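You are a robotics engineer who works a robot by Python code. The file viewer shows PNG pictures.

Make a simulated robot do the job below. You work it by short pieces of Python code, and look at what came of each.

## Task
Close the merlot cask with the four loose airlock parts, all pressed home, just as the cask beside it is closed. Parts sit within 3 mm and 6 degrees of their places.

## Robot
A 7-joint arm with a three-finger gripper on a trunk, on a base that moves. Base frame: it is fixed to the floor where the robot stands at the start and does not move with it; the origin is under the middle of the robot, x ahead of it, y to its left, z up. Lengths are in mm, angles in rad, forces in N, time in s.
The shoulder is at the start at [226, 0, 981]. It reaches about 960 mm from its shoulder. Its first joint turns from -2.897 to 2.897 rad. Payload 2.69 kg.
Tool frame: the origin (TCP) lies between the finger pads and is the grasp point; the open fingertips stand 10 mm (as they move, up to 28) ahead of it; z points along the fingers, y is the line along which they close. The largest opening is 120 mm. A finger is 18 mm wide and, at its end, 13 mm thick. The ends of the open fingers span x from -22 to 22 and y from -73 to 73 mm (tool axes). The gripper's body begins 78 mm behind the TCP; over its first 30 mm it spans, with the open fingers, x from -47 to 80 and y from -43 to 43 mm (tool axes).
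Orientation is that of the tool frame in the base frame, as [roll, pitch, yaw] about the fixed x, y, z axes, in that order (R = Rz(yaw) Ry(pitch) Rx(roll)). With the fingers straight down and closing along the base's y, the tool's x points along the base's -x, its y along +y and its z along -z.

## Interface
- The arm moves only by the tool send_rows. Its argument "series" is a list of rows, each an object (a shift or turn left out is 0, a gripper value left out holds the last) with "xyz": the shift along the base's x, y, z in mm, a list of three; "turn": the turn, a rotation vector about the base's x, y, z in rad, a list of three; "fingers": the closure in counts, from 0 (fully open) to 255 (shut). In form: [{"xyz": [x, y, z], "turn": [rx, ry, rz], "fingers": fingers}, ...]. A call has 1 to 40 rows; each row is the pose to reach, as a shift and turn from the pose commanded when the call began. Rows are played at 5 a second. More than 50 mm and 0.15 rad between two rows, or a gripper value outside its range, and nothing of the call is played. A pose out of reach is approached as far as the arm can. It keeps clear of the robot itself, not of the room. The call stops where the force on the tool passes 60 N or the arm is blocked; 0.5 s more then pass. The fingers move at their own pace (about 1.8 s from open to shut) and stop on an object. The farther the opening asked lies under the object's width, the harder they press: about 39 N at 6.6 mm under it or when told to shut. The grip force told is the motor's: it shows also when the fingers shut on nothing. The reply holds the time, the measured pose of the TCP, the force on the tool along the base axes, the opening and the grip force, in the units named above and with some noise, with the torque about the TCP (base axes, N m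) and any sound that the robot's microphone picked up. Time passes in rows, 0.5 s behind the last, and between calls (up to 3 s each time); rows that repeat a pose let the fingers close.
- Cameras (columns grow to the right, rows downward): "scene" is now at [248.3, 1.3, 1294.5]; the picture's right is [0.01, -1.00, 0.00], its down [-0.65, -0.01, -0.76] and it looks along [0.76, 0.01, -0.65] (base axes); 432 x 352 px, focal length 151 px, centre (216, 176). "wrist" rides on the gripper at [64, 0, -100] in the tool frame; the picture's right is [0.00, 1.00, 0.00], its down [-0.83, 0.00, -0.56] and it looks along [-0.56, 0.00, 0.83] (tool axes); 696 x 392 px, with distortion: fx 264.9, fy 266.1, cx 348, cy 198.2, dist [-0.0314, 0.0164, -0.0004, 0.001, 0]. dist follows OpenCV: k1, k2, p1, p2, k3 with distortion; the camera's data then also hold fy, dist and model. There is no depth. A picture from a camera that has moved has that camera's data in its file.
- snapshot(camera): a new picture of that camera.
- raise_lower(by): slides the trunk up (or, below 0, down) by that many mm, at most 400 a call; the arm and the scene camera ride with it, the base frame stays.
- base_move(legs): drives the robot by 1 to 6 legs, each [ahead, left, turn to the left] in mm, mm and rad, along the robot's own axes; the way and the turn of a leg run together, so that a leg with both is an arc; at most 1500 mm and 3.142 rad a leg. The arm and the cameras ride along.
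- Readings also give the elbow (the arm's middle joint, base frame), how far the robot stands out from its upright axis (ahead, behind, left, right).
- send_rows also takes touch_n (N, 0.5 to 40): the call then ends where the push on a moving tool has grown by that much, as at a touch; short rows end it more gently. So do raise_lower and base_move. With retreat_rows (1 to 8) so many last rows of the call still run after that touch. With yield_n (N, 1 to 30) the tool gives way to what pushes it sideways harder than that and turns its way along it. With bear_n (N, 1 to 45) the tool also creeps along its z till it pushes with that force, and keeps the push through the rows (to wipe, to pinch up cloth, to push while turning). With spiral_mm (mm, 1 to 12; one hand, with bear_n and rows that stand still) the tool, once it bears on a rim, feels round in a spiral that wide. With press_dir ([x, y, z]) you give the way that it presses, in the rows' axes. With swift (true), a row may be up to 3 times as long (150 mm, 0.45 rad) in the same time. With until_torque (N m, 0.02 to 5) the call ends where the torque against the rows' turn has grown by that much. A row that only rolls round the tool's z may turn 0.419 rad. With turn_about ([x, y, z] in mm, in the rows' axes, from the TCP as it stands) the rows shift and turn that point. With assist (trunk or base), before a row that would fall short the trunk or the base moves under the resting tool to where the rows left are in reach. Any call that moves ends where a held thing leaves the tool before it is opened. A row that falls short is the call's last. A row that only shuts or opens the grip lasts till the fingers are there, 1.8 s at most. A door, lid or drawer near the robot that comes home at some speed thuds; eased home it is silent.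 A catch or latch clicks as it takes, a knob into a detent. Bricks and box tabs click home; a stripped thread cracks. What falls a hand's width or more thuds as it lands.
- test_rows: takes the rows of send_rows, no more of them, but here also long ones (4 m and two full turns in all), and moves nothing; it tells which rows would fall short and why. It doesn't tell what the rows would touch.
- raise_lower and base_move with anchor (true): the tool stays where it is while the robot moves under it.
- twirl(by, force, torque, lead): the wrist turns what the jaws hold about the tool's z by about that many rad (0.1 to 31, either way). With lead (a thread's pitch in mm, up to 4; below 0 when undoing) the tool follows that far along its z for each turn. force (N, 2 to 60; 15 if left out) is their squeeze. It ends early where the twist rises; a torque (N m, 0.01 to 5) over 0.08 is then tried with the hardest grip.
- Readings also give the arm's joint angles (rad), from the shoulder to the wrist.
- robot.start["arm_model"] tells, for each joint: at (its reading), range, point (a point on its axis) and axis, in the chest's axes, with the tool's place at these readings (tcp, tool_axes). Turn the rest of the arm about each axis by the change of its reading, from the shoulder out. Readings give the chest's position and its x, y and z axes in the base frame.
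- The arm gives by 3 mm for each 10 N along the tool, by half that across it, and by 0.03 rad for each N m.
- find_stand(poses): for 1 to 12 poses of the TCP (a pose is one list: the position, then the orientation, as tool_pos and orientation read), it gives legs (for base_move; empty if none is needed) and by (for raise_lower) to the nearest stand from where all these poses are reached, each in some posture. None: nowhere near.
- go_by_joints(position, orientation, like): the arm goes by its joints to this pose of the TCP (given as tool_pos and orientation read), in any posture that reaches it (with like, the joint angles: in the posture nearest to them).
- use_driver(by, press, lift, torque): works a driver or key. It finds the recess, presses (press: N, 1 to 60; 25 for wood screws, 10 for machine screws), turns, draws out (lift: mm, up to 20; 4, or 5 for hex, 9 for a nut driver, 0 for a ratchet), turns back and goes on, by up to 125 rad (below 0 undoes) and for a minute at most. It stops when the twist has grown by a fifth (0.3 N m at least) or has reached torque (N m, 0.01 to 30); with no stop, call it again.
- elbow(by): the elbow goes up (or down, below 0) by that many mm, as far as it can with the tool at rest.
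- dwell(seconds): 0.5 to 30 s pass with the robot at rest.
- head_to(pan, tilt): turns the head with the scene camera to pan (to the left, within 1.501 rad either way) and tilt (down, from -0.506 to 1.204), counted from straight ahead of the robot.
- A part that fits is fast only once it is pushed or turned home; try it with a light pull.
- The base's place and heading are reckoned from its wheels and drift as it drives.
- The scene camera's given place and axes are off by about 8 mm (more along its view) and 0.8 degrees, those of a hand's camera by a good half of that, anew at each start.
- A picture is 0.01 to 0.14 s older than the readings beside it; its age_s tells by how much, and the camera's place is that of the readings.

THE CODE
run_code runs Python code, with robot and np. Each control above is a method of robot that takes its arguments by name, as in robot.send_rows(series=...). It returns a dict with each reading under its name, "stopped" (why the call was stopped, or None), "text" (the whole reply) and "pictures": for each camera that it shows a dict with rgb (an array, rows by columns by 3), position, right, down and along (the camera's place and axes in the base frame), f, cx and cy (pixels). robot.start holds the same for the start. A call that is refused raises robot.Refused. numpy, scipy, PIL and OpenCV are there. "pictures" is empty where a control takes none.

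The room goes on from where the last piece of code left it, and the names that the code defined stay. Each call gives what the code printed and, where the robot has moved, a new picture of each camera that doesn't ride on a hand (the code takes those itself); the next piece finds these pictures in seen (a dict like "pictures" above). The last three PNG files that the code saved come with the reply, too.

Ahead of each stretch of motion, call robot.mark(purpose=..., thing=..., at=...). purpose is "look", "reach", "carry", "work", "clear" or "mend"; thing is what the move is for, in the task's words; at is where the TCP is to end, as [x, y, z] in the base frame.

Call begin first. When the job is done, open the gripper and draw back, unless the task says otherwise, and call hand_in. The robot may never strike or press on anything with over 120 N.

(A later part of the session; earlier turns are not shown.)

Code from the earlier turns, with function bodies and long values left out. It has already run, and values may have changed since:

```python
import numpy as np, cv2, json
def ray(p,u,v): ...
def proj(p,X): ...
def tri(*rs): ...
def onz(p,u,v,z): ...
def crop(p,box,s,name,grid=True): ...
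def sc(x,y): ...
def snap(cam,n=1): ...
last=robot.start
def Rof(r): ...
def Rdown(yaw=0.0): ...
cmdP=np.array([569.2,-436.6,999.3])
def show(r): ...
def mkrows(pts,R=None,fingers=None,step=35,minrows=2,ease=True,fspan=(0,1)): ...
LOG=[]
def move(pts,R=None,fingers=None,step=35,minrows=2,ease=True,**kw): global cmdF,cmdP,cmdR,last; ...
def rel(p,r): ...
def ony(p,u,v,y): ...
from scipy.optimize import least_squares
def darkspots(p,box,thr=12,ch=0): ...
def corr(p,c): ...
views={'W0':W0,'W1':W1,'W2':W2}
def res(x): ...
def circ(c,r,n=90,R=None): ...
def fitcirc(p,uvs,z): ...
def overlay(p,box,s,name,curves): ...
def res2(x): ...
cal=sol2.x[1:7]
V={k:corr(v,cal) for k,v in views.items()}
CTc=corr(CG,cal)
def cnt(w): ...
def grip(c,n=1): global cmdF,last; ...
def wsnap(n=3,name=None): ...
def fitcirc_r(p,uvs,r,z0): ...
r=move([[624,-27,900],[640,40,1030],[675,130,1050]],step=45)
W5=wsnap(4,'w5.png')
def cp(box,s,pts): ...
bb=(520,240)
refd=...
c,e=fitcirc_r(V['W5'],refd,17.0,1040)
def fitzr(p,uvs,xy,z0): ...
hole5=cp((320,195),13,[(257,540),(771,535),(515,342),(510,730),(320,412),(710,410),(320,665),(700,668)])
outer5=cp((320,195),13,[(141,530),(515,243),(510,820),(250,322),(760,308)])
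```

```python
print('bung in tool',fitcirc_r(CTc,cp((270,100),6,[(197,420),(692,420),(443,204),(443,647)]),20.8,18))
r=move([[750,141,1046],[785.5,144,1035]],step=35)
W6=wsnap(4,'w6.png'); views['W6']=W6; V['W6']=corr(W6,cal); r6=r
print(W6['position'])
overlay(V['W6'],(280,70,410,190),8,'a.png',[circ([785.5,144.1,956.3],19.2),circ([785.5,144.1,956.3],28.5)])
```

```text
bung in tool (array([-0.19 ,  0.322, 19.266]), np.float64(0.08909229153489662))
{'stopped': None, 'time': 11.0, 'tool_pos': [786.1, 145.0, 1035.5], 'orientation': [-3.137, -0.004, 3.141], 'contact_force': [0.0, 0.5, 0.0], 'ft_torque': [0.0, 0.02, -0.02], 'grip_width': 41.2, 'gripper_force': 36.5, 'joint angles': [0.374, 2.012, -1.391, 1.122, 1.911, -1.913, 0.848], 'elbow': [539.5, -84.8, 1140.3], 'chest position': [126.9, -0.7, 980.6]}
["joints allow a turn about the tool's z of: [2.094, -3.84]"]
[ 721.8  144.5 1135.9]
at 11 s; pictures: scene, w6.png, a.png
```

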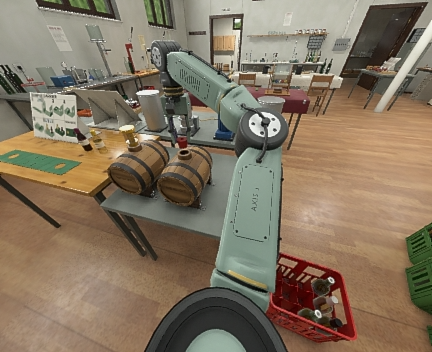

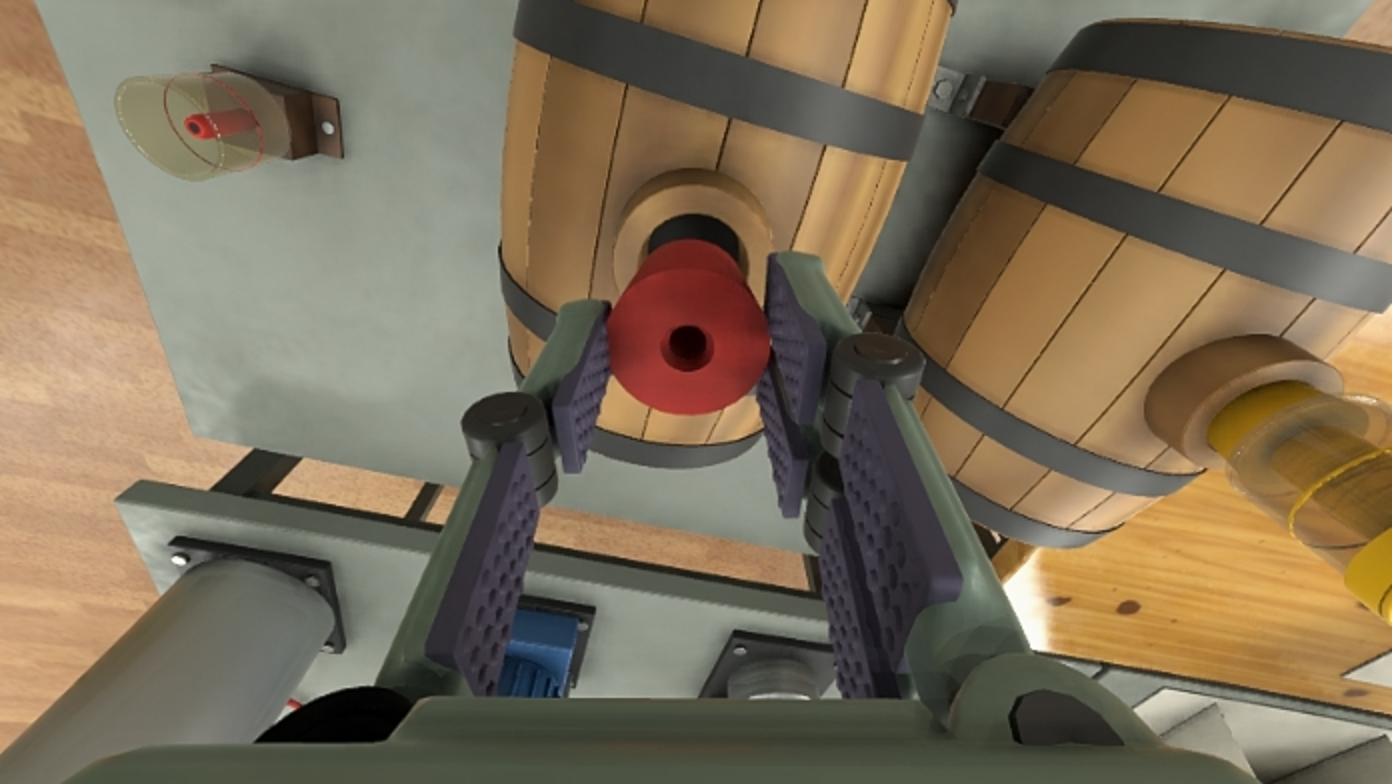

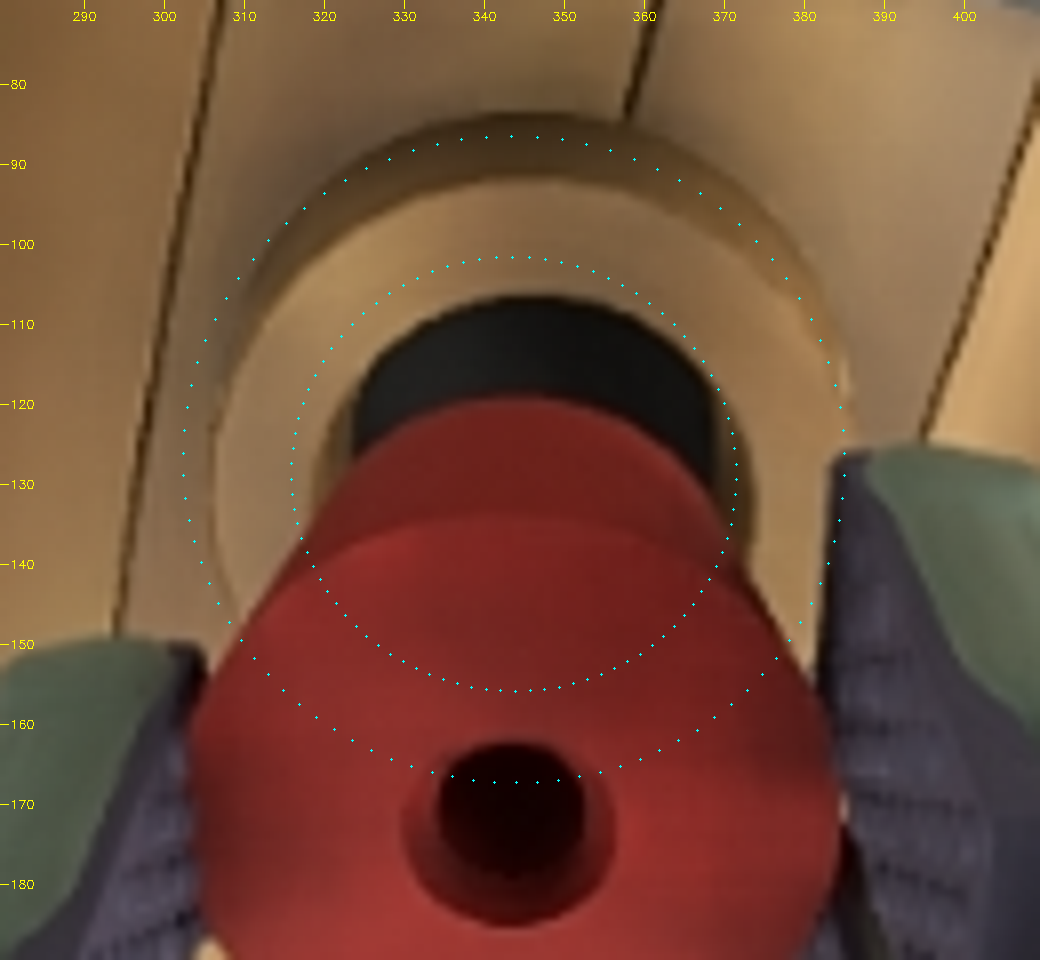

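```python
hole6=cp((280,70),8,[(311,495),(755,500),(530,293),(400,337),(665,335),(345,400),(725,405)])
outer6=cp((280,70),8,[(214,480),(530,178),(330,245),(720,235),(240,355)])
def fitcirc_multi(obs,x0,vs=None):
    vs=vs or V
    def f(x):
        o=[]
        for v,uvs,k in obs:
            P=np.array([onz(vs[v],u,w,x[2]) for u,w in uvs])[:,:2]
            o+=list(np.linalg.norm(P-x[:2],axis=1)-x[3+k])
        return np.array(o)
    s=least_squares(f,x0); return s.x,np.abs(s.fun).max()
print(fitcirc_multi([('W5',hole5,0),('W6',hole6,0),('W5',outer5,1),('W6',outer6,1)],[786,144,955,19,28]))
for z in (950,953,956): print(z,fitcirc(V['W6'],hole6,z),fitcirc(V['W5'],hole5,z))
crop(W6,(50,20,180,100),10,'a.png')
crop(W6,(560,155,696,320),7,'b.png')
```

```text
(array([790.695, 145.122, 950.726,  19.86 ,  29.204]), np.float64(1.125226457464791))
950 (array([790.848, 145.733,  19.958]), np.float64(0.2056031073352358)) (array([791.266, 144.439,  19.845]), np.float64(0.18122069606824454))
953 (array([789.736, 145.744,  19.633]), np.float64(0.20225412332930404)) (array([788.549, 144.259,  19.546]), np.float64(0.17848847923711375))
956 (array([788.624, 145.756,  19.308]), np.float64(0.19890513924671893)) (array([785.833, 144.08 ,  19.247]), np.float64(0.17575626240416398))
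at 11 s; pictures: a.png, b.png
```

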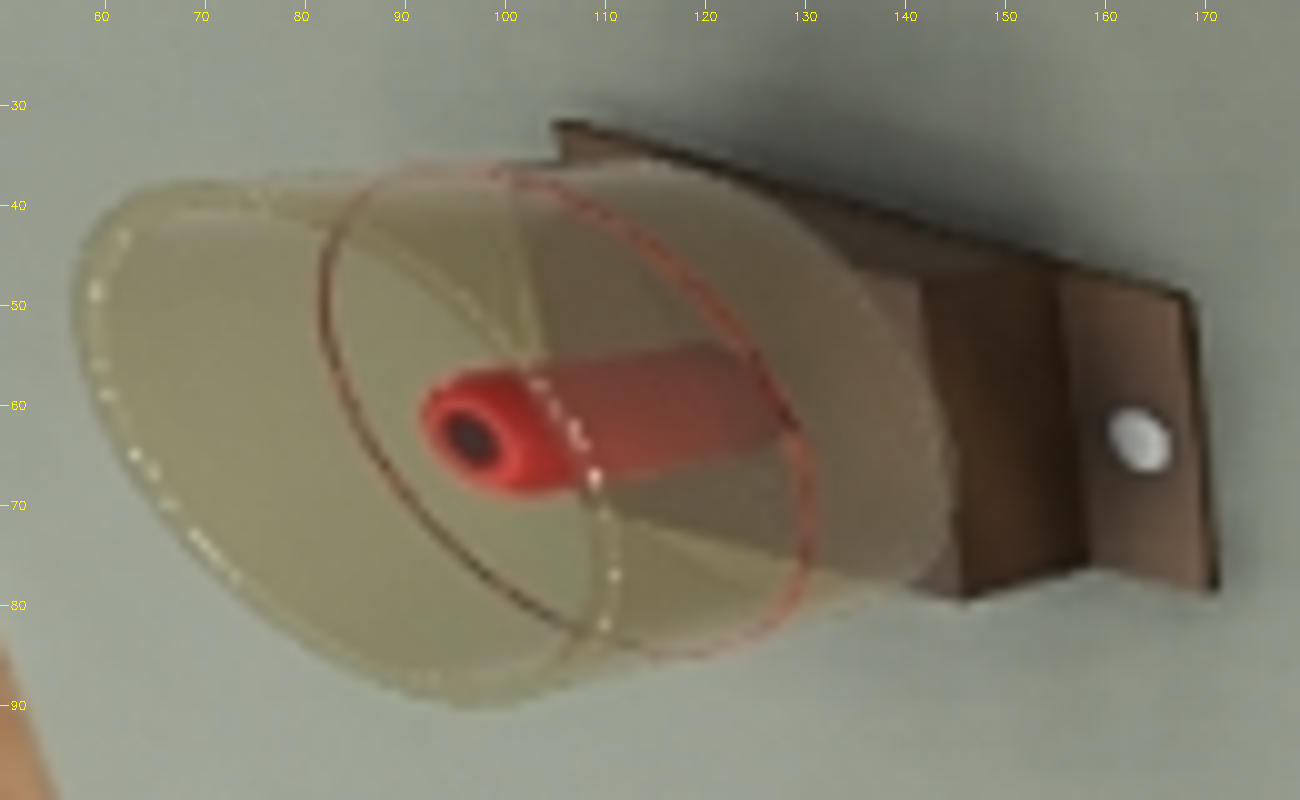

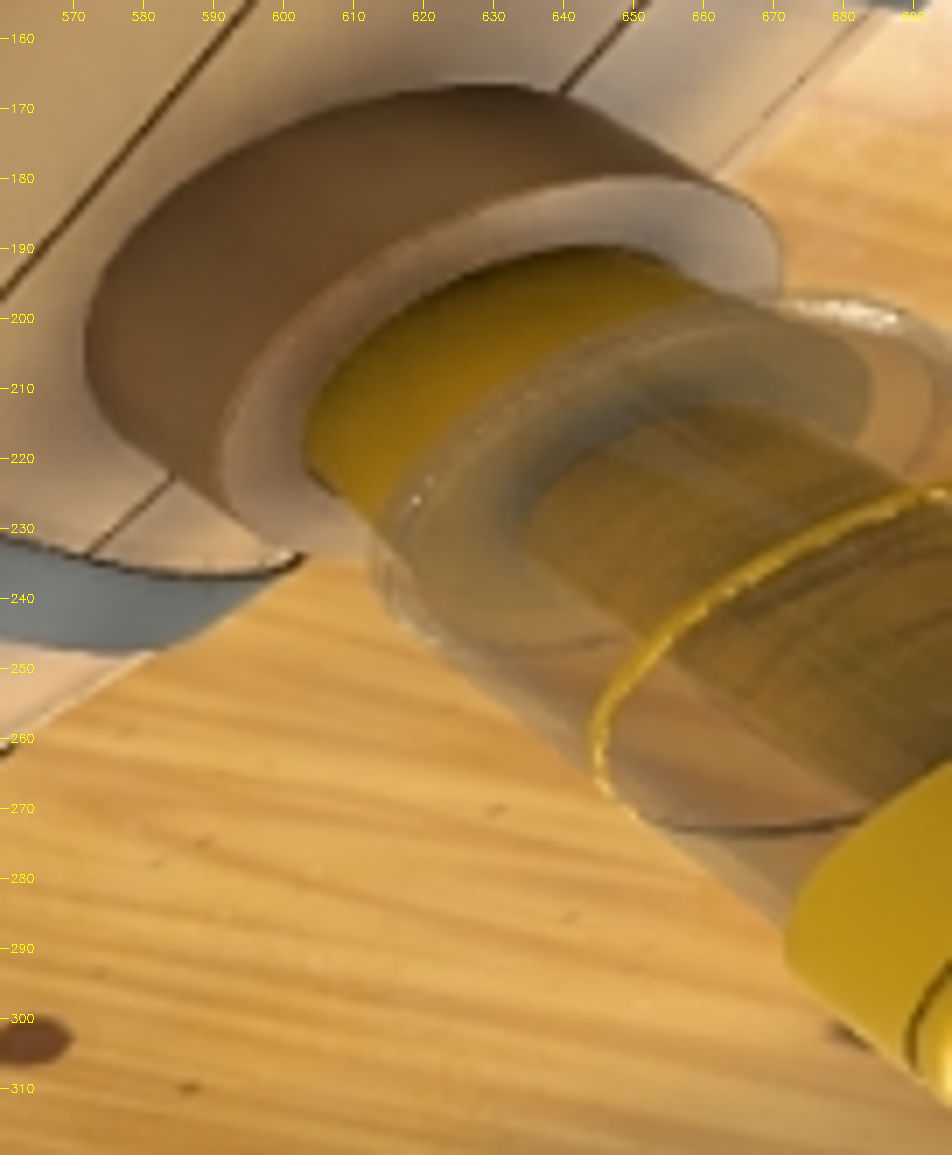

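```python
robot.mark(purpose='carry',thing='bung',at=[789.8,145.5,984])
r=move([[789.2,144.6,1022],[789.2,144.6,1010],[789.2,144.6,974]],step=8,ease=False,touch_n=6)
W7=wsnap(3,'w7.png'); print(W7['position'])
crop(W7,(270,90,430,250),6,'a.png')
```

```text
{'stopped': "stopped in row 6: the force on the tool changed by as much as was asked; the commanded pose now lies on the row's line, as far along as the tool got", 'time': 13.3, 'tool_pos': [787.6, 145.6, 999.0], 'orientation': [-3.139, -0.004, 3.139], 'contact_force': [-1.6, 0.7, -4.7], 'ft_torque': [0.02, 0.08, 0.0], 'grip_width': 41.2, 'gripper_force': 36.8, 'joint angles': [0.403, 1.962, -1.408, 1.204, 1.894, -1.854, 0.88], 'elbow': [543.8, -96.7, 1124.1], 'chest position': [126.8, -0.3, 981.8]}
["joints allow a turn about the tool's z of: [2.094, -3.84]", "stopped in row 6: the force on the tool changed by as much as was asked; the commanded pose now lies on the row's line, as far along as the tool got"]
[ 723.6  144.9 1099.1]
at 13 s; pictures: scene, w7.png, a.png
```

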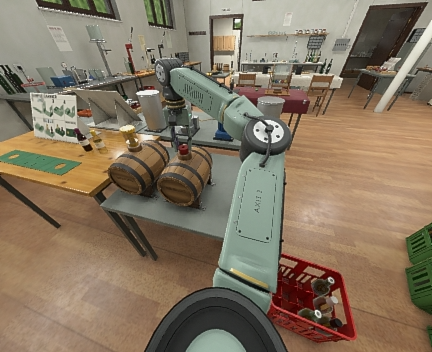

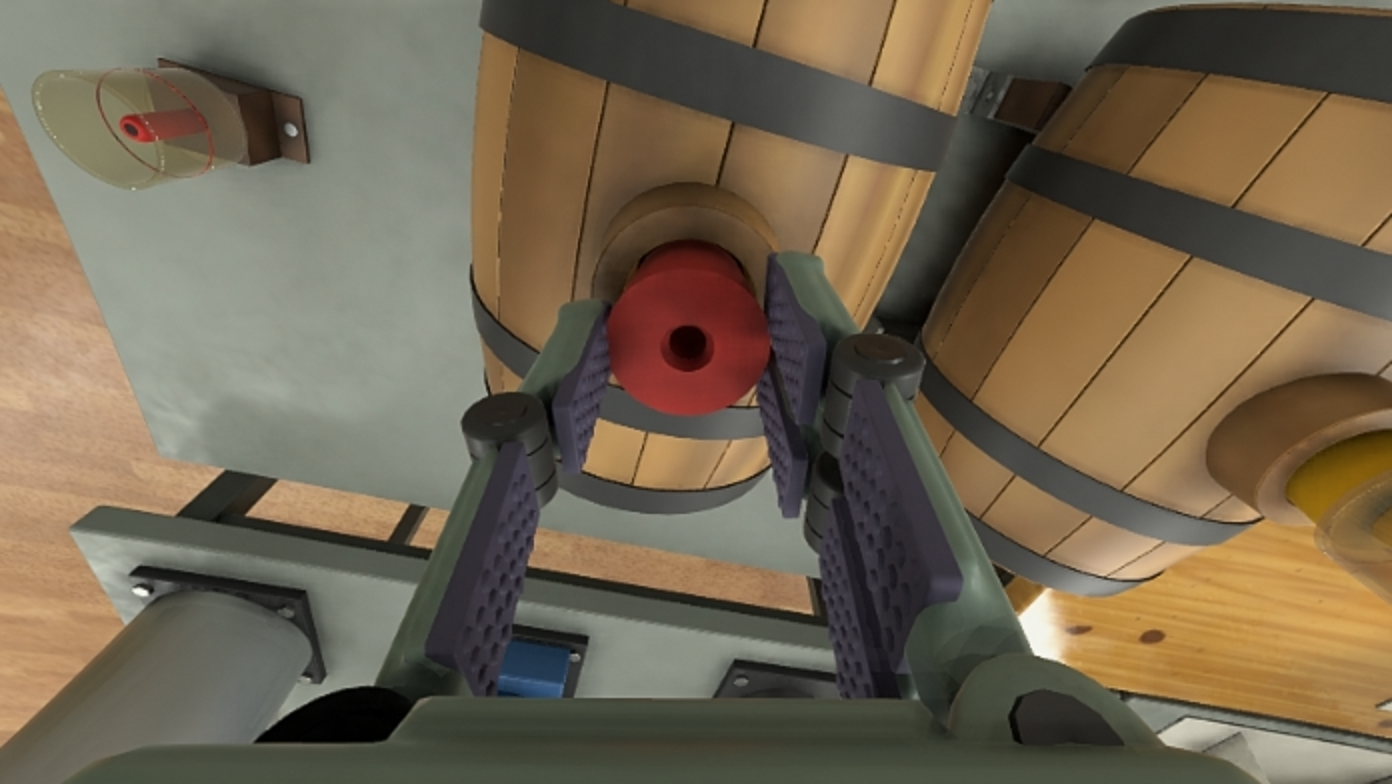

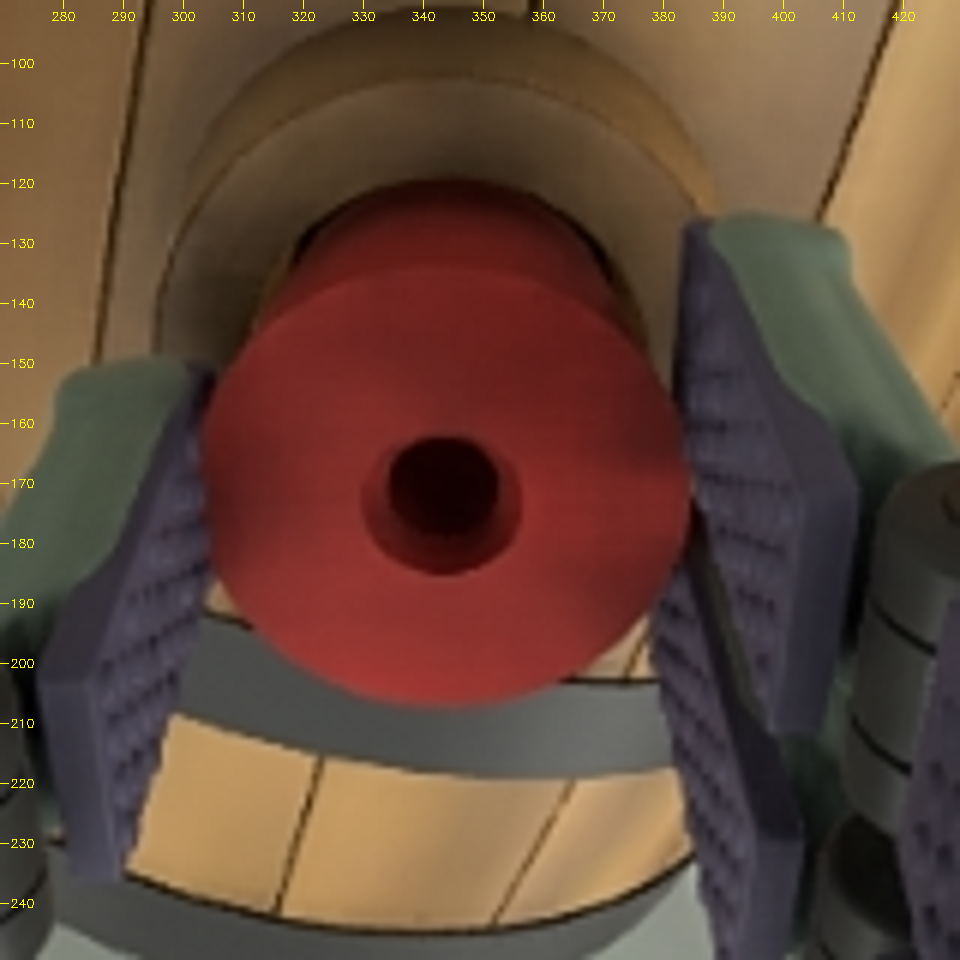

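```python
views['W7']=W7; V['W7']=corr(W7,cal)
g=W7['rgb'].astype(float); g=np.clip((g/255)**0.7*255*1.3,0,255).astype(np.uint8)
crop(g,(285,85,405,175),11,'a.png')
outer7=cp((270,90),6,[(157,345),(450,76),(250,155),(650,150),(185,235)])
hole7=cp((270,90),6,[(255,320),(300,245),(600,250),(645,335),(445,178)])
for z in (950,953,956): print(z,fitcirc(V['W7'],outer7,z),fitcirc(V['W7'],hole7,z),fitcirc(V['W6'],outer6,z))
print('bung',fitcirc_r(V['W7'],cp((270,90),6,[(198,485),(692,480),(443,266),(443,708)]),20.8,980))
print(last['text'])
```

```text
950 (array([790.48 , 145.542,  29.505]), np.float64(0.18247416131366023)) (array([790.1  , 145.112,  19.831]), np.float64(0.2292534777117332)) (array([789.974, 145.579,  28.648]), np.float64(0.16855703744801076))
953 (array([789.134, 145.569,  28.905]), np.float64(0.17875975084671225)) (array([788.762, 145.147,  19.428]), np.float64(0.22458683660272882)) (array([788.877, 145.593,  28.181]), np.float64(0.16581148167694693))
956 (array([787.789, 145.595,  28.304]), np.float64(0.17504534032183372)) (array([787.424, 145.183,  19.024]), np.float64(0.21992019552435593)) (array([787.779, 145.607,  27.715]), np.float64(0.16306592570445488))
bung (array([788.592, 145.106, 979.405]), np.float64(0.06796382790061273))
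time: 13.3
tool_pos: [787.6, 145.6, 999.0]
orientation: [-3.139, -0.004, 3.139]
contact_force: [-1.6, 0.7, -4.7]
ft_torque: [0.02, 0.08, 0.0]
grip_width: 41.2
gripper_force: 36.8
joint angles: [0.403, 1.962, -1.408, 1.204, 1.894, -1.854, 0.88]
elbow: [543.8, -96.7, 1124.1]
joints allow a turn about the tool's z of: [2.094, -3.84]
trunk travel left (down, up): [-560.0, 53.0]
robot x, y, heading: [3.7, -4.4, -0.004]
stands out: [840.0, 306.0, 306.0, 306.0]
chest position: [126.8, -0.3, 981.8]
chest axes: [[1.0, 0.0, -0.0003], [0.0, 1.0, -0.0001], [0.0003, 0.0001, 1.0]]
head pan, tilt: [0.014, 0.714]
stopped in row 6: the force on the tool changed by as much as was asked; the commanded pose now lies on the row's line, as far along as the tool got
at 13 s; pictures: a.png
```

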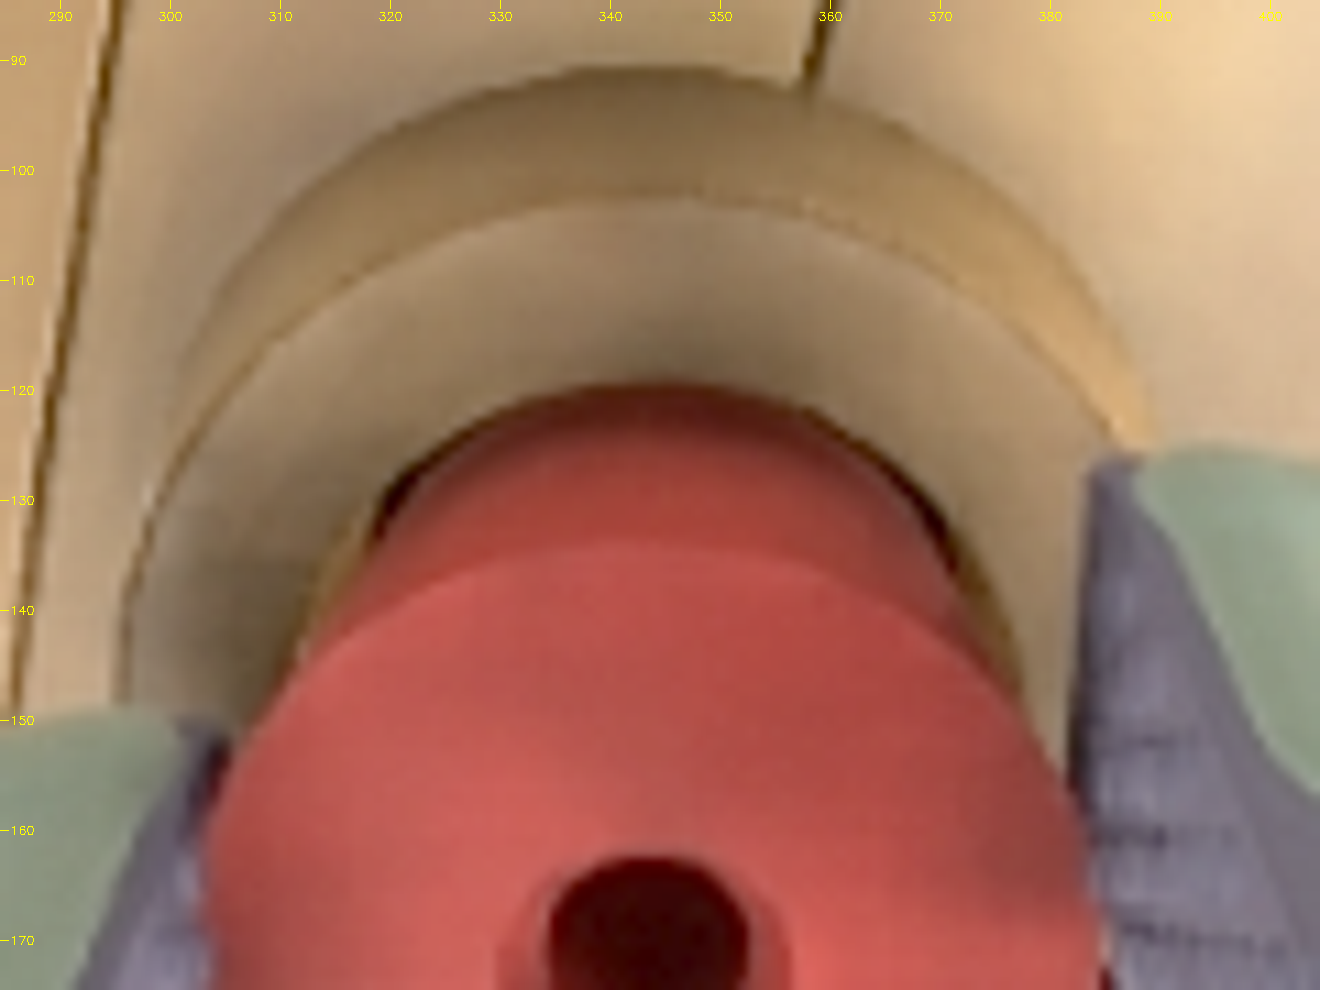

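```python
def press(n,rows=8,**kw):
    global last,cmdP
    r=robot.send_rows(series=[{'xyz':[0,0,0]}]*rows,bear_n=n,**kw); last=r; show(r); LOG.append(r)
    cmdP=np.array(r['tool_pos'],float); return r
robot.mark(purpose='work',thing='bung',at=[788.6,145.3,984])
r=press(30,10)
W8=wsnap(3,'w8.png'); print(W8['position']); views['W8']=W8; V['W8']=corr(W8,cal)
def bright(p,gm=0.7,k=1.3): return np.clip((p['rgb']/255.)**gm*255*k,0,255).astype(np.uint8)
crop(bright(W8),(270,90,430,250),6,'a.png')
```

```text
{'stopped': None, 'time': 15.6, 'tool_pos': [786.1, 144.9, 989.1], 'orientation': [3.132, 0.012, 3.14], 'contact_force': [1.4, 1.0, 29.4], 'ft_torque': [0.18, -0.01, -0.11], 'grip_width': 41.2, 'gripper_force': 36.6, 'joint angles': [0.421, 1.936, -1.401, 1.244, 1.873, -1.827, 0.899], 'elbow': [546.9, -104.7, 1116.4], 'chest position': [123.3, -0.1, 982.9]}
['mean force: [-0.29, 1.18, 18.15]', "joints allow a turn about the tool's z of: [2.094, -3.84]", 'heard: snap']
[ 721.4  142.6 1088.8]
at 16 s; pictures: scene, w8.png, a.png
```

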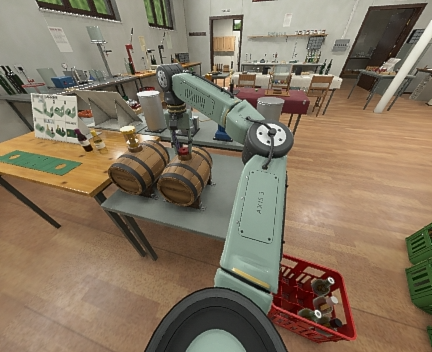

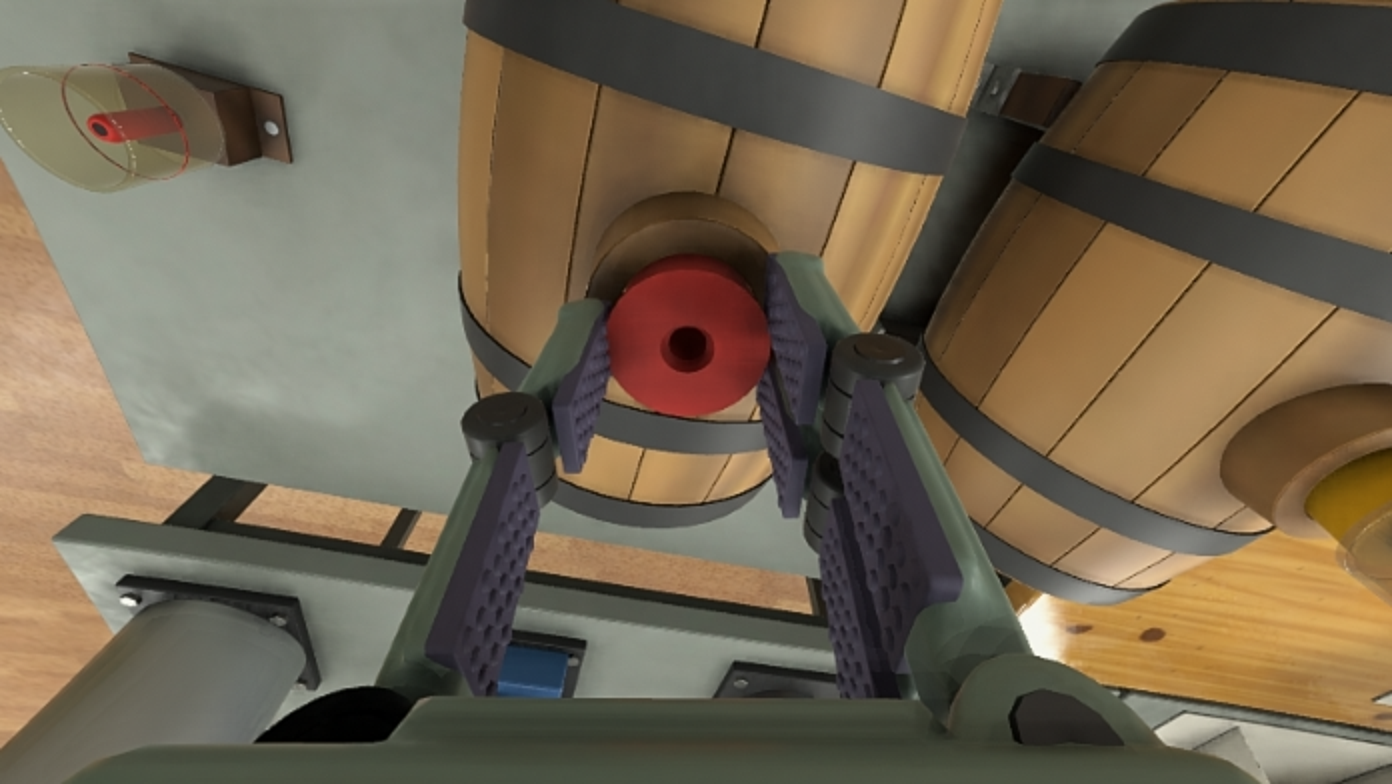

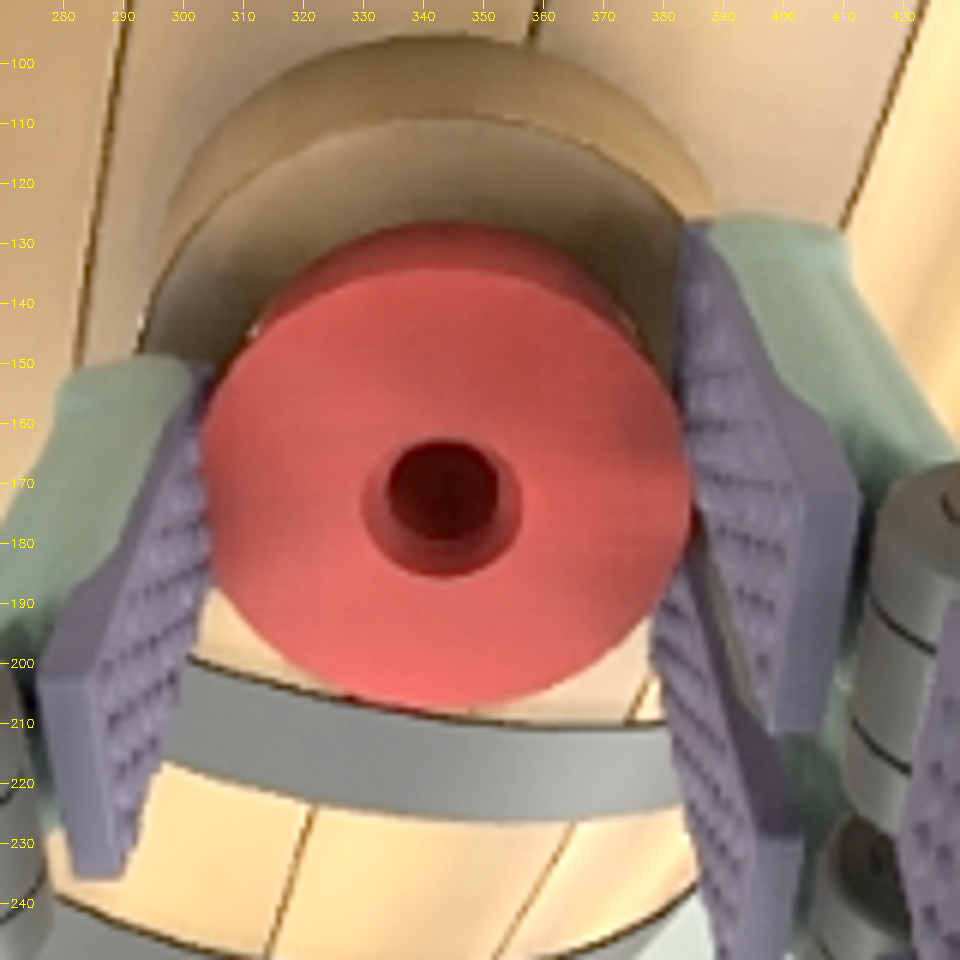

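```python
b8,e=fitcirc_r(V['W8'],cp((270,90),6,[(198,485),(692,480),(443,268),(443,709)]),20.8,970); print('bung',b8)
outer8=cp((270,90),6,[(140,345),(450,115),(250,183),(650,185),(175,265)])
hole8=cp((270,90),6,[(250,330),(300,275),(590,275),(630,325),(445,220)])
print(fitzr(V['W8'],outer8,b8[:2],953),fitzr(V['W8'],hole8,b8[:2],953))
for r_,pts in ((28.7,outer8),(19.4,hole8)): print(fitcirc_r(V['W8'],pts,r_,953))
# reference from W6
bb6=(560,155)
rc=cp(bb6,7,[(213,475),(250,365),(350,262),(500,197),(640,175),(740,198),(782,270),(260,548)])
rh=cp(bb6,7,[(303,450),(340,360),(440,283),(590,245),(680,268),(330,492)])
rt=cp(bb6,7,[(873,385),(845,335),(780,307),(700,303),(420,490),(415,560),(450,630),(520,655),(620,637),(850,440)])
rf=cp(bb6,7,[(595,750),(640,660),(750,570),(920,493),(660,825),(780,830),(860,818)])
rc5=cp(bb,8,[(184,375),(230,287),(350,215),(500,179),(600,210),(627,260),(220,425)])
rh5=cp(bb,8,[(248,355),(290,290),(380,243),(470,227),(520,238)])
x,e=fitcirc_multi([('W6',rc,0),('W6',rh,1),('W5',rc5,0),('W5',rh5,1)],[853,383,955,28.7,19.4]); print('ref collar',x,e)
xx,e=fitcirc_r(V['W6'],rh,19.4,955); print(xx,e, fitcirc_r(V['W6'],rc,28.7,955))
print('ref bung top',fitzr(V['W6'],rt,x[:2],970),'fill',fitzr(V['W6'],rf,x[:2],1000))
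print('ref bung top',fitzr(V['W6'],rt,xx[:2],970),'fill',fitzr(V['W6'],rf,xx[:2],1000))
overlay(V['W6'],(560,155,696,320),7,'b.png',[circ([*x[:2],x[2]],x[3]),circ([*x[:2],x[2]],x[4]),circ([*x[:2],x[2]+16],20.8)])
```

```text
bung [788.071 143.966 970.523]
(array([955.741,  28.139]), np.float64(0.24630783946213697)) (array([955.886,  19.396]), np.float64(0.3081339124876372))
(array([788.765, 144.296, 955.46 ]), np.float64(0.16696382755832673))
(array([788.142, 143.764, 955.654]), np.float64(0.2387681943368456))
ref collar [852.834 384.175 955.691  28.685  19.443] 1.4401264353563086
[850.702 380.934 958.984] 0.4645893855617267 (array([851.778, 381.601, 957.483]), np.float64(1.1088766162112158))
ref bung top (array([975.236,  23.237]), np.float64(4.26394656889352)) fill (array([1002.203,   25.886]), np.float64(0.25743173268026))
ref bung top (array([977.512,  22.892]), np.float64(4.429920534129668)) fill (array([1004.147,   25.685]), np.float64(0.3583509170849659))
at 16 s; pictures: b.png
```

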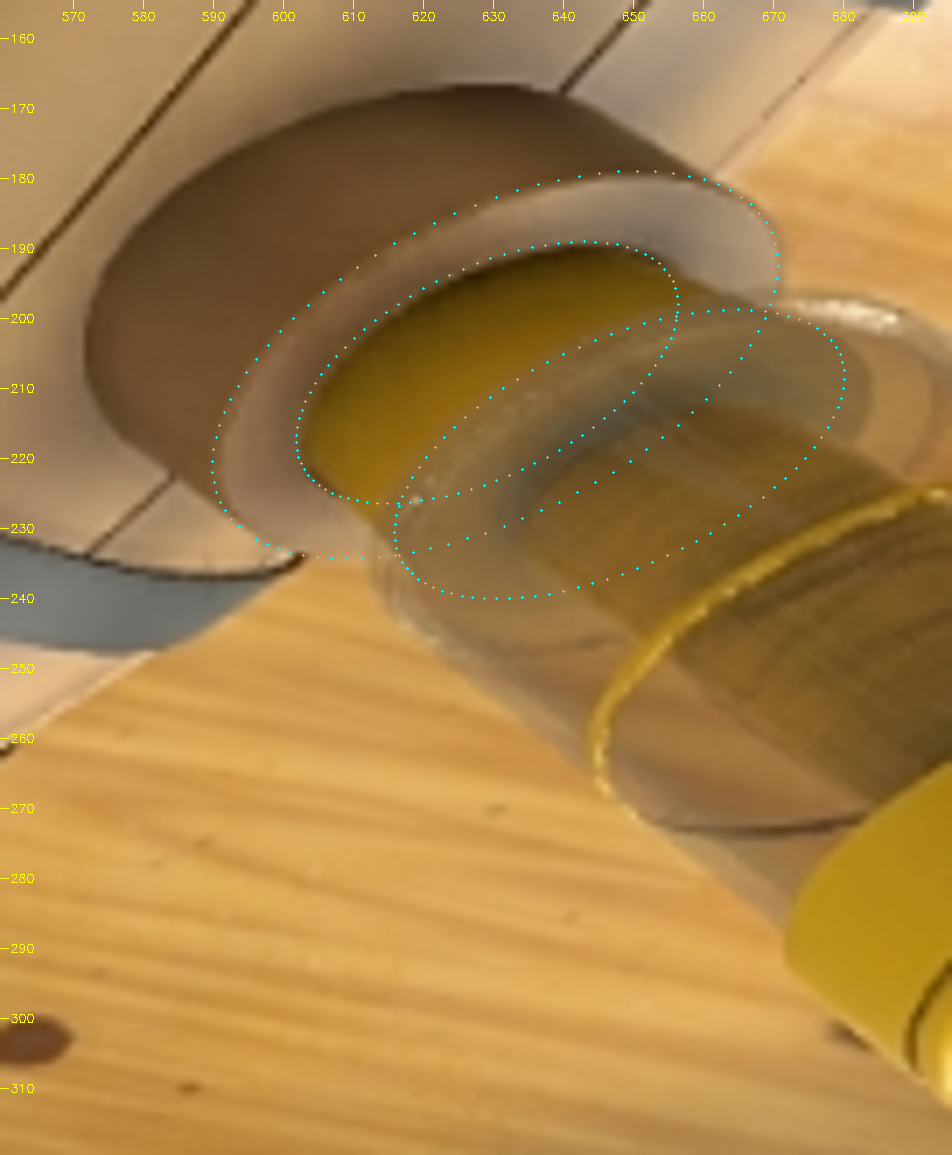

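```python
b1=(310,105); b5=(120,105); b6=(50,20)
tube={'W1':cp(b1,7,[(374,982)])[0],'W5':cp(b5,13,[(451,547)])[0],'W6':cp(b6,10,[(472,440)])[0]}
print('tube',tri(*[ray(V[k],*uv) for k,uv in tube.items()]))
fill={'W1':cp(b1,7,[(228,910),(280,830),(370,803),(470,830),(517,915),(470,995),(365,1025),(270,990)]),
'W5':cp(b5,13,[(290,420),(340,300),(450,270),(565,303),(680,380),(770,530),(740,660),(600,697),(450,650),(340,540)]),
'W6':cp(b6,10,[(323,290),(360,195),(470,172),(600,212),(740,335),(810,510),(780,625),(680,657),(550,618),(400,490)])}
top={'W1':cp(b1,7,[(223,1045),(260,1112),(380,1155),(490,1120),(540,1045),(495,965),(380,935),(260,975)]),
'W5':cp(b5,13,[(103,520),(140,640),(280,770),(450,827),(560,795),(612,720),(130,430)]),
'W6':cp(b6,10,[(70,290),(100,215),(170,180),(110,430),(240,600),(400,695),(480,708),(580,680),(620,590)])}
bot={'W1':cp(b1,7,[(380,712),(290,738),(470,745),(233,800)]),'W5':cp(b5,13,[(600,193),(730,235),(850,360),(887,480),(850,570)]),'W6':cp(b6,10,[(660,160),(780,205),(880,310),(950,450),(945,550)])}
for n,d,z in (('fill',fill,785),('top',top,815),('bot',bot,755)):
    print(n,fitcirc_multi([(k,v,0) for k,v in d.items()],[763,-145,z,26]))
    x=fitcirc_multi([(k,v,0) for k,v in d.items()],[763,-145,z,26])[0]
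    print('   ',[fitcirc(V[k],v,x[2])[0] for k,v in d.items()])
blk={'W5':cp(b5,13,[(880,594)])[0],'W6':cp(b6,10,[(962,601)])[0]}
print('block',tri(*[ray(V[k],*uv) for k,uv in blk.items()]))
hc={'W1':(391.5,202.7),'W2':(278.7,239),'W5':cp(b5,13,[(1120,238)])[0],'W6':cp(b6,10,[(1193,292)])[0]}
print('hc',tri(*[ray(V[k],*uv) for k,uv in hc.items()]))
```

```text
tube (array([ 762.816, -148.623,  791.492]), [1.4, 1.1, 0.5])
fill (array([ 762.724, -147.953,  776.011,   26.351]), np.float64(1.7495716132660668))
    [array([ 763.673, -148.474,   26.558]), array([ 761.728, -147.765,   26.125]), array([ 762.917, -147.794,   26.346])]
top (array([ 763.029, -148.121,  808.055,   25.865]), np.float64(1.3365107671372982))
    [array([ 763.953, -148.634,   26.184]), array([ 761.912, -147.775,   25.79 ]), array([ 762.753, -147.286,   26.202])]
bot (array([ 762.436, -147.654,  749.847,   26.582]), np.float64(1.084463787347353))
    [array([ 764.019, -147.822,   27.226]), array([ 761.43 , -147.828,   26.663]), array([ 763.13 , -148.188,   27.302])]
block (array([ 788.127, -132.191,  743.944]), [0.3, 0.3])
hc (array([ 753.199, -104.372,  716.384]), [0.9, 2.7, 1.8, 1.8])
at 16 s; pictures: none, as the robot has not moved
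```

```python
def rows_(rs,**kw):
    global last
    r=robot.send_rows(series=rs,**kw); last=r; show(r); LOG.append(r); return r
robot.mark(purpose='clear',thing='bung',at=[788,145,1040])
r=rows_([{'xyz':[0,0,4]},{'xyz':[0,0,7.5]},{'xyz':[0,0,8.5],'fingers':cnt(56)},{'xyz':[0,0,8.5],'fingers':cnt(56)},{'xyz':[0,0,14],'fingers':cnt(72)},{'xyz':[0,0,30]},{'xyz':[0,0,48]},{'xyz':[0,0,60]}])
W9=wsnap(4,'w9.png'); print(W9['position']); views['W9']=W9; V['W9']=corr(W9,cal)
crop(bright(W9,0.8,1.1),(280,70,410,190),8,'a.png')
```

```text
{'stopped': None, 'time': 17.7, 'tool_pos': [788.3, 145.0, 1033.5], 'orientation': [-3.14, 0.001, 3.137], 'contact_force': [1.0, -0.2, -0.8], 'ft_torque': [-0.04, -0.01, 0.03], 'grip_width': 72.1, 'gripper_force': 0.1, 'joint angles': [0.372, 2.0, -1.384, 1.126, 1.897, -1.909, 0.853], 'elbow': [541.1, -84.2, 1138.3], 'chest position': [125.6, 0.5, 982.7]}
["joints allow a turn about the tool's z of: [2.094, -3.84]"]
[ 723.5  144.6 1135. ]
at 18 s; pictures: scene, w9.png, a.png
```

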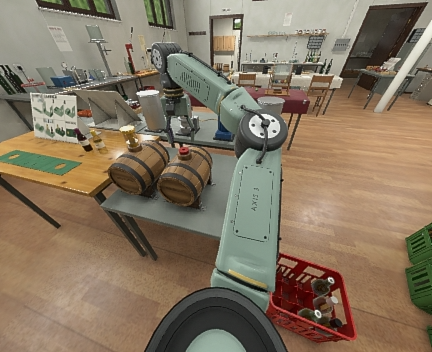

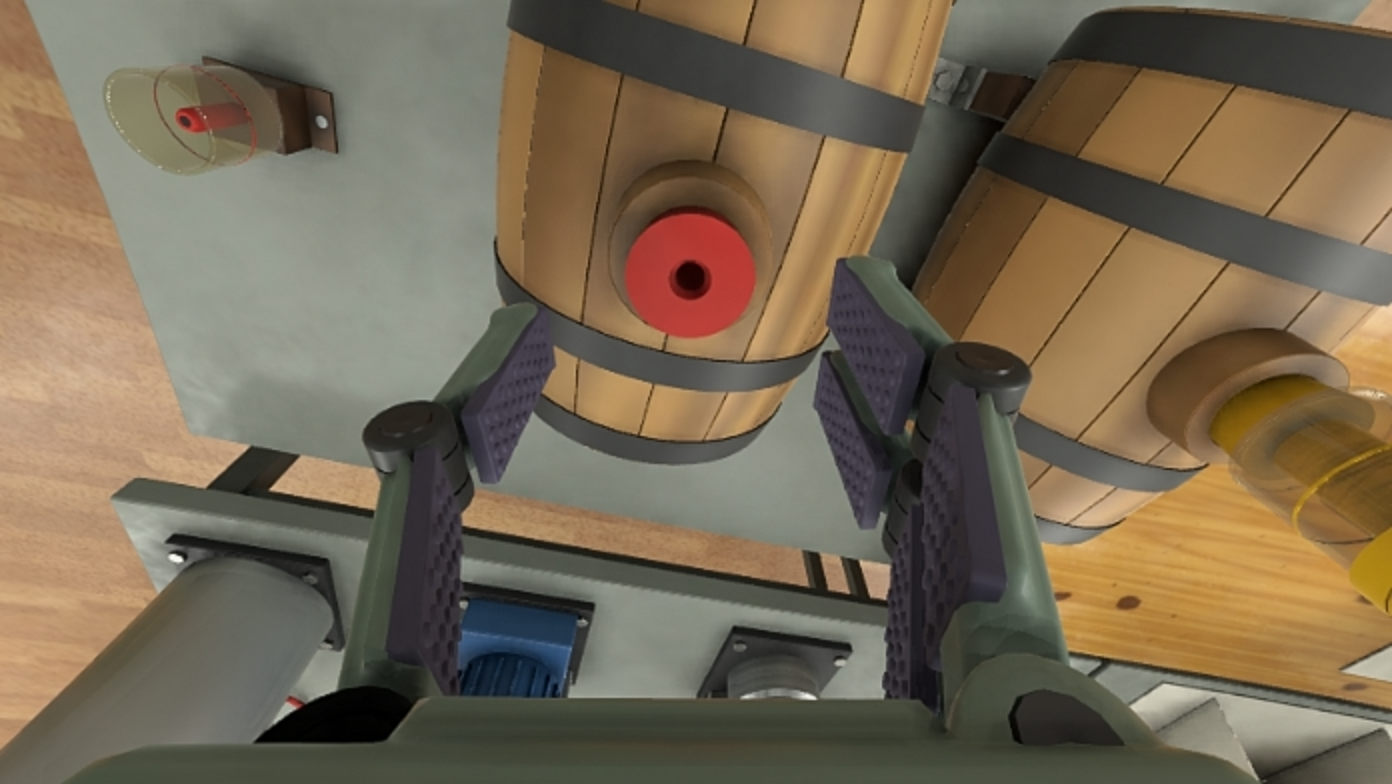

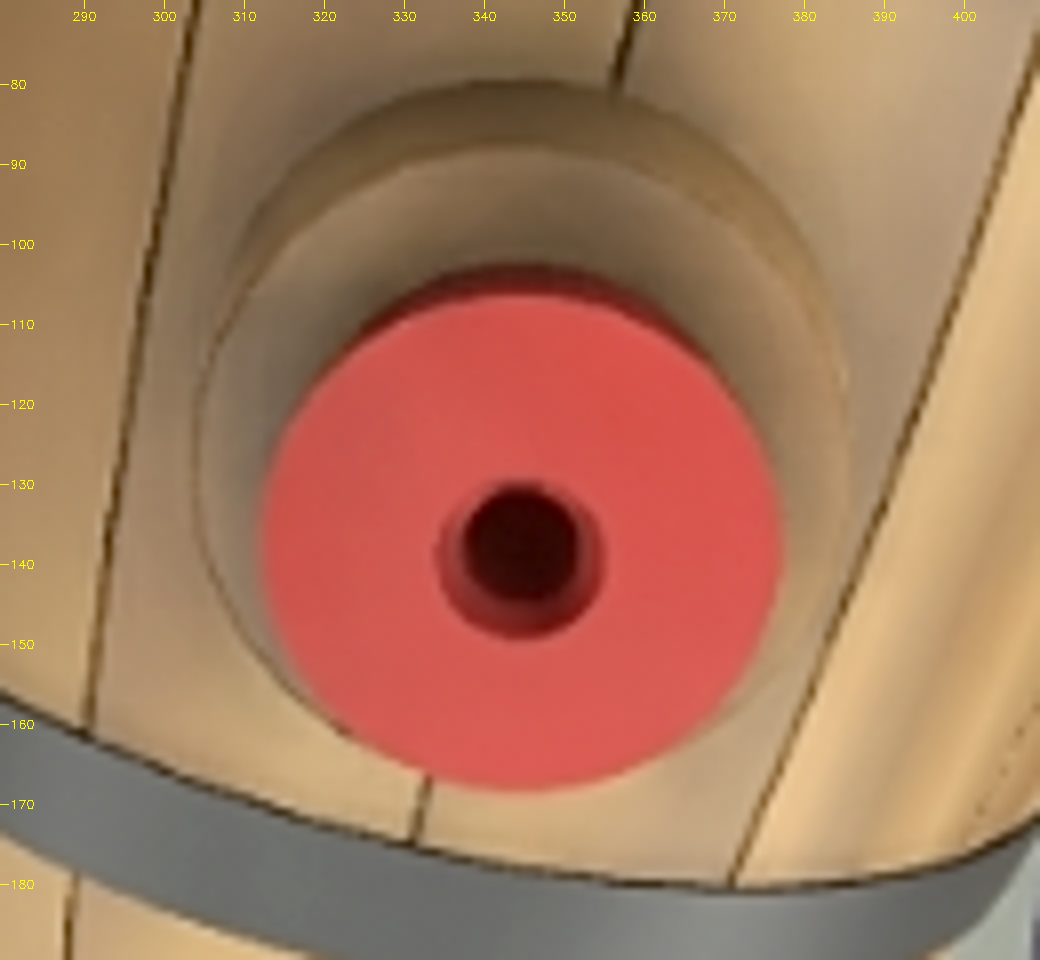

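```python
b9=(280,70)
bt9=cp(b9,8,[(258,540),(784,540),(521,293),(521,794),(330,372),(712,368),(345,728),(700,725)])
B9,e=fitcirc_r(V['W9'],bt9,20.8,970); print('bung',B9,e)
print(fitzr(V['W9'],cp(b9,8,[(195,450),(520,143),(300,235),(740,230),(850,450),(270,670)]),B9[:2],955), fitzr(V['W9'],cp(b9,8,[(520,262),(400,292),(640,292)]),B9[:2],955))
print(fitcirc(V['W9'],cp(b9,8,[(435,557),(607,557),(521,480),(521,640)]),B9[2]))
cmdP=np.array([788.4,144.8,1034.3])
robot.mark(purpose='reach',thing='airlock body',at=[763,-148,800])
r=move([[780,20,1035],[765,-140,980],[763,-148,890]],fingers=cnt(76),step=45)
W10=wsnap(4,'w10.png'); print(W10['position']); views['W10']=W10; V['W10']=corr(W10,cal)
overlay(V['W10'],(280,60,410,190),8,'a.png',[circ([763,-148.2,809],26),circ([763,-148.2,777],26.2),circ([763,-148.2,792],3)])
```

```text
bung [787.567 145.027 973.156] 0.15531948965878328
(array([958.122,  27.902]), np.float64(0.2826376059231315)) (array([964.067,  20.636]), np.float64(0.04746899348182865))
(array([787.751, 144.99 ,   6.751]), np.float64(0.09204557022447801))
{'stopped': None, 'time': 20.3, 'tool_pos': [762.6, -147.5, 887.5], 'orientation': [-3.14, 0.001, 3.137], 'contact_force': [0.0, 0.0, 0.7], 'ft_torque': [0.03, 0.01, -0.02], 'grip_width': 75.9, 'gripper_force': 0.1, 'joint angles': [1.035, 1.735, -1.384, 1.506, 1.723, -1.766, 0.504], 'elbow': [439.5, -287.1, 1050.5], 'chest position': [125.8, -0.1, 985.0]}
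["joints allow a turn about the tool's z of: [2.618, -3.491]"]
[ 697.2 -149.   989.6]
at 20 s; pictures: scene, w10.png, a.png
```

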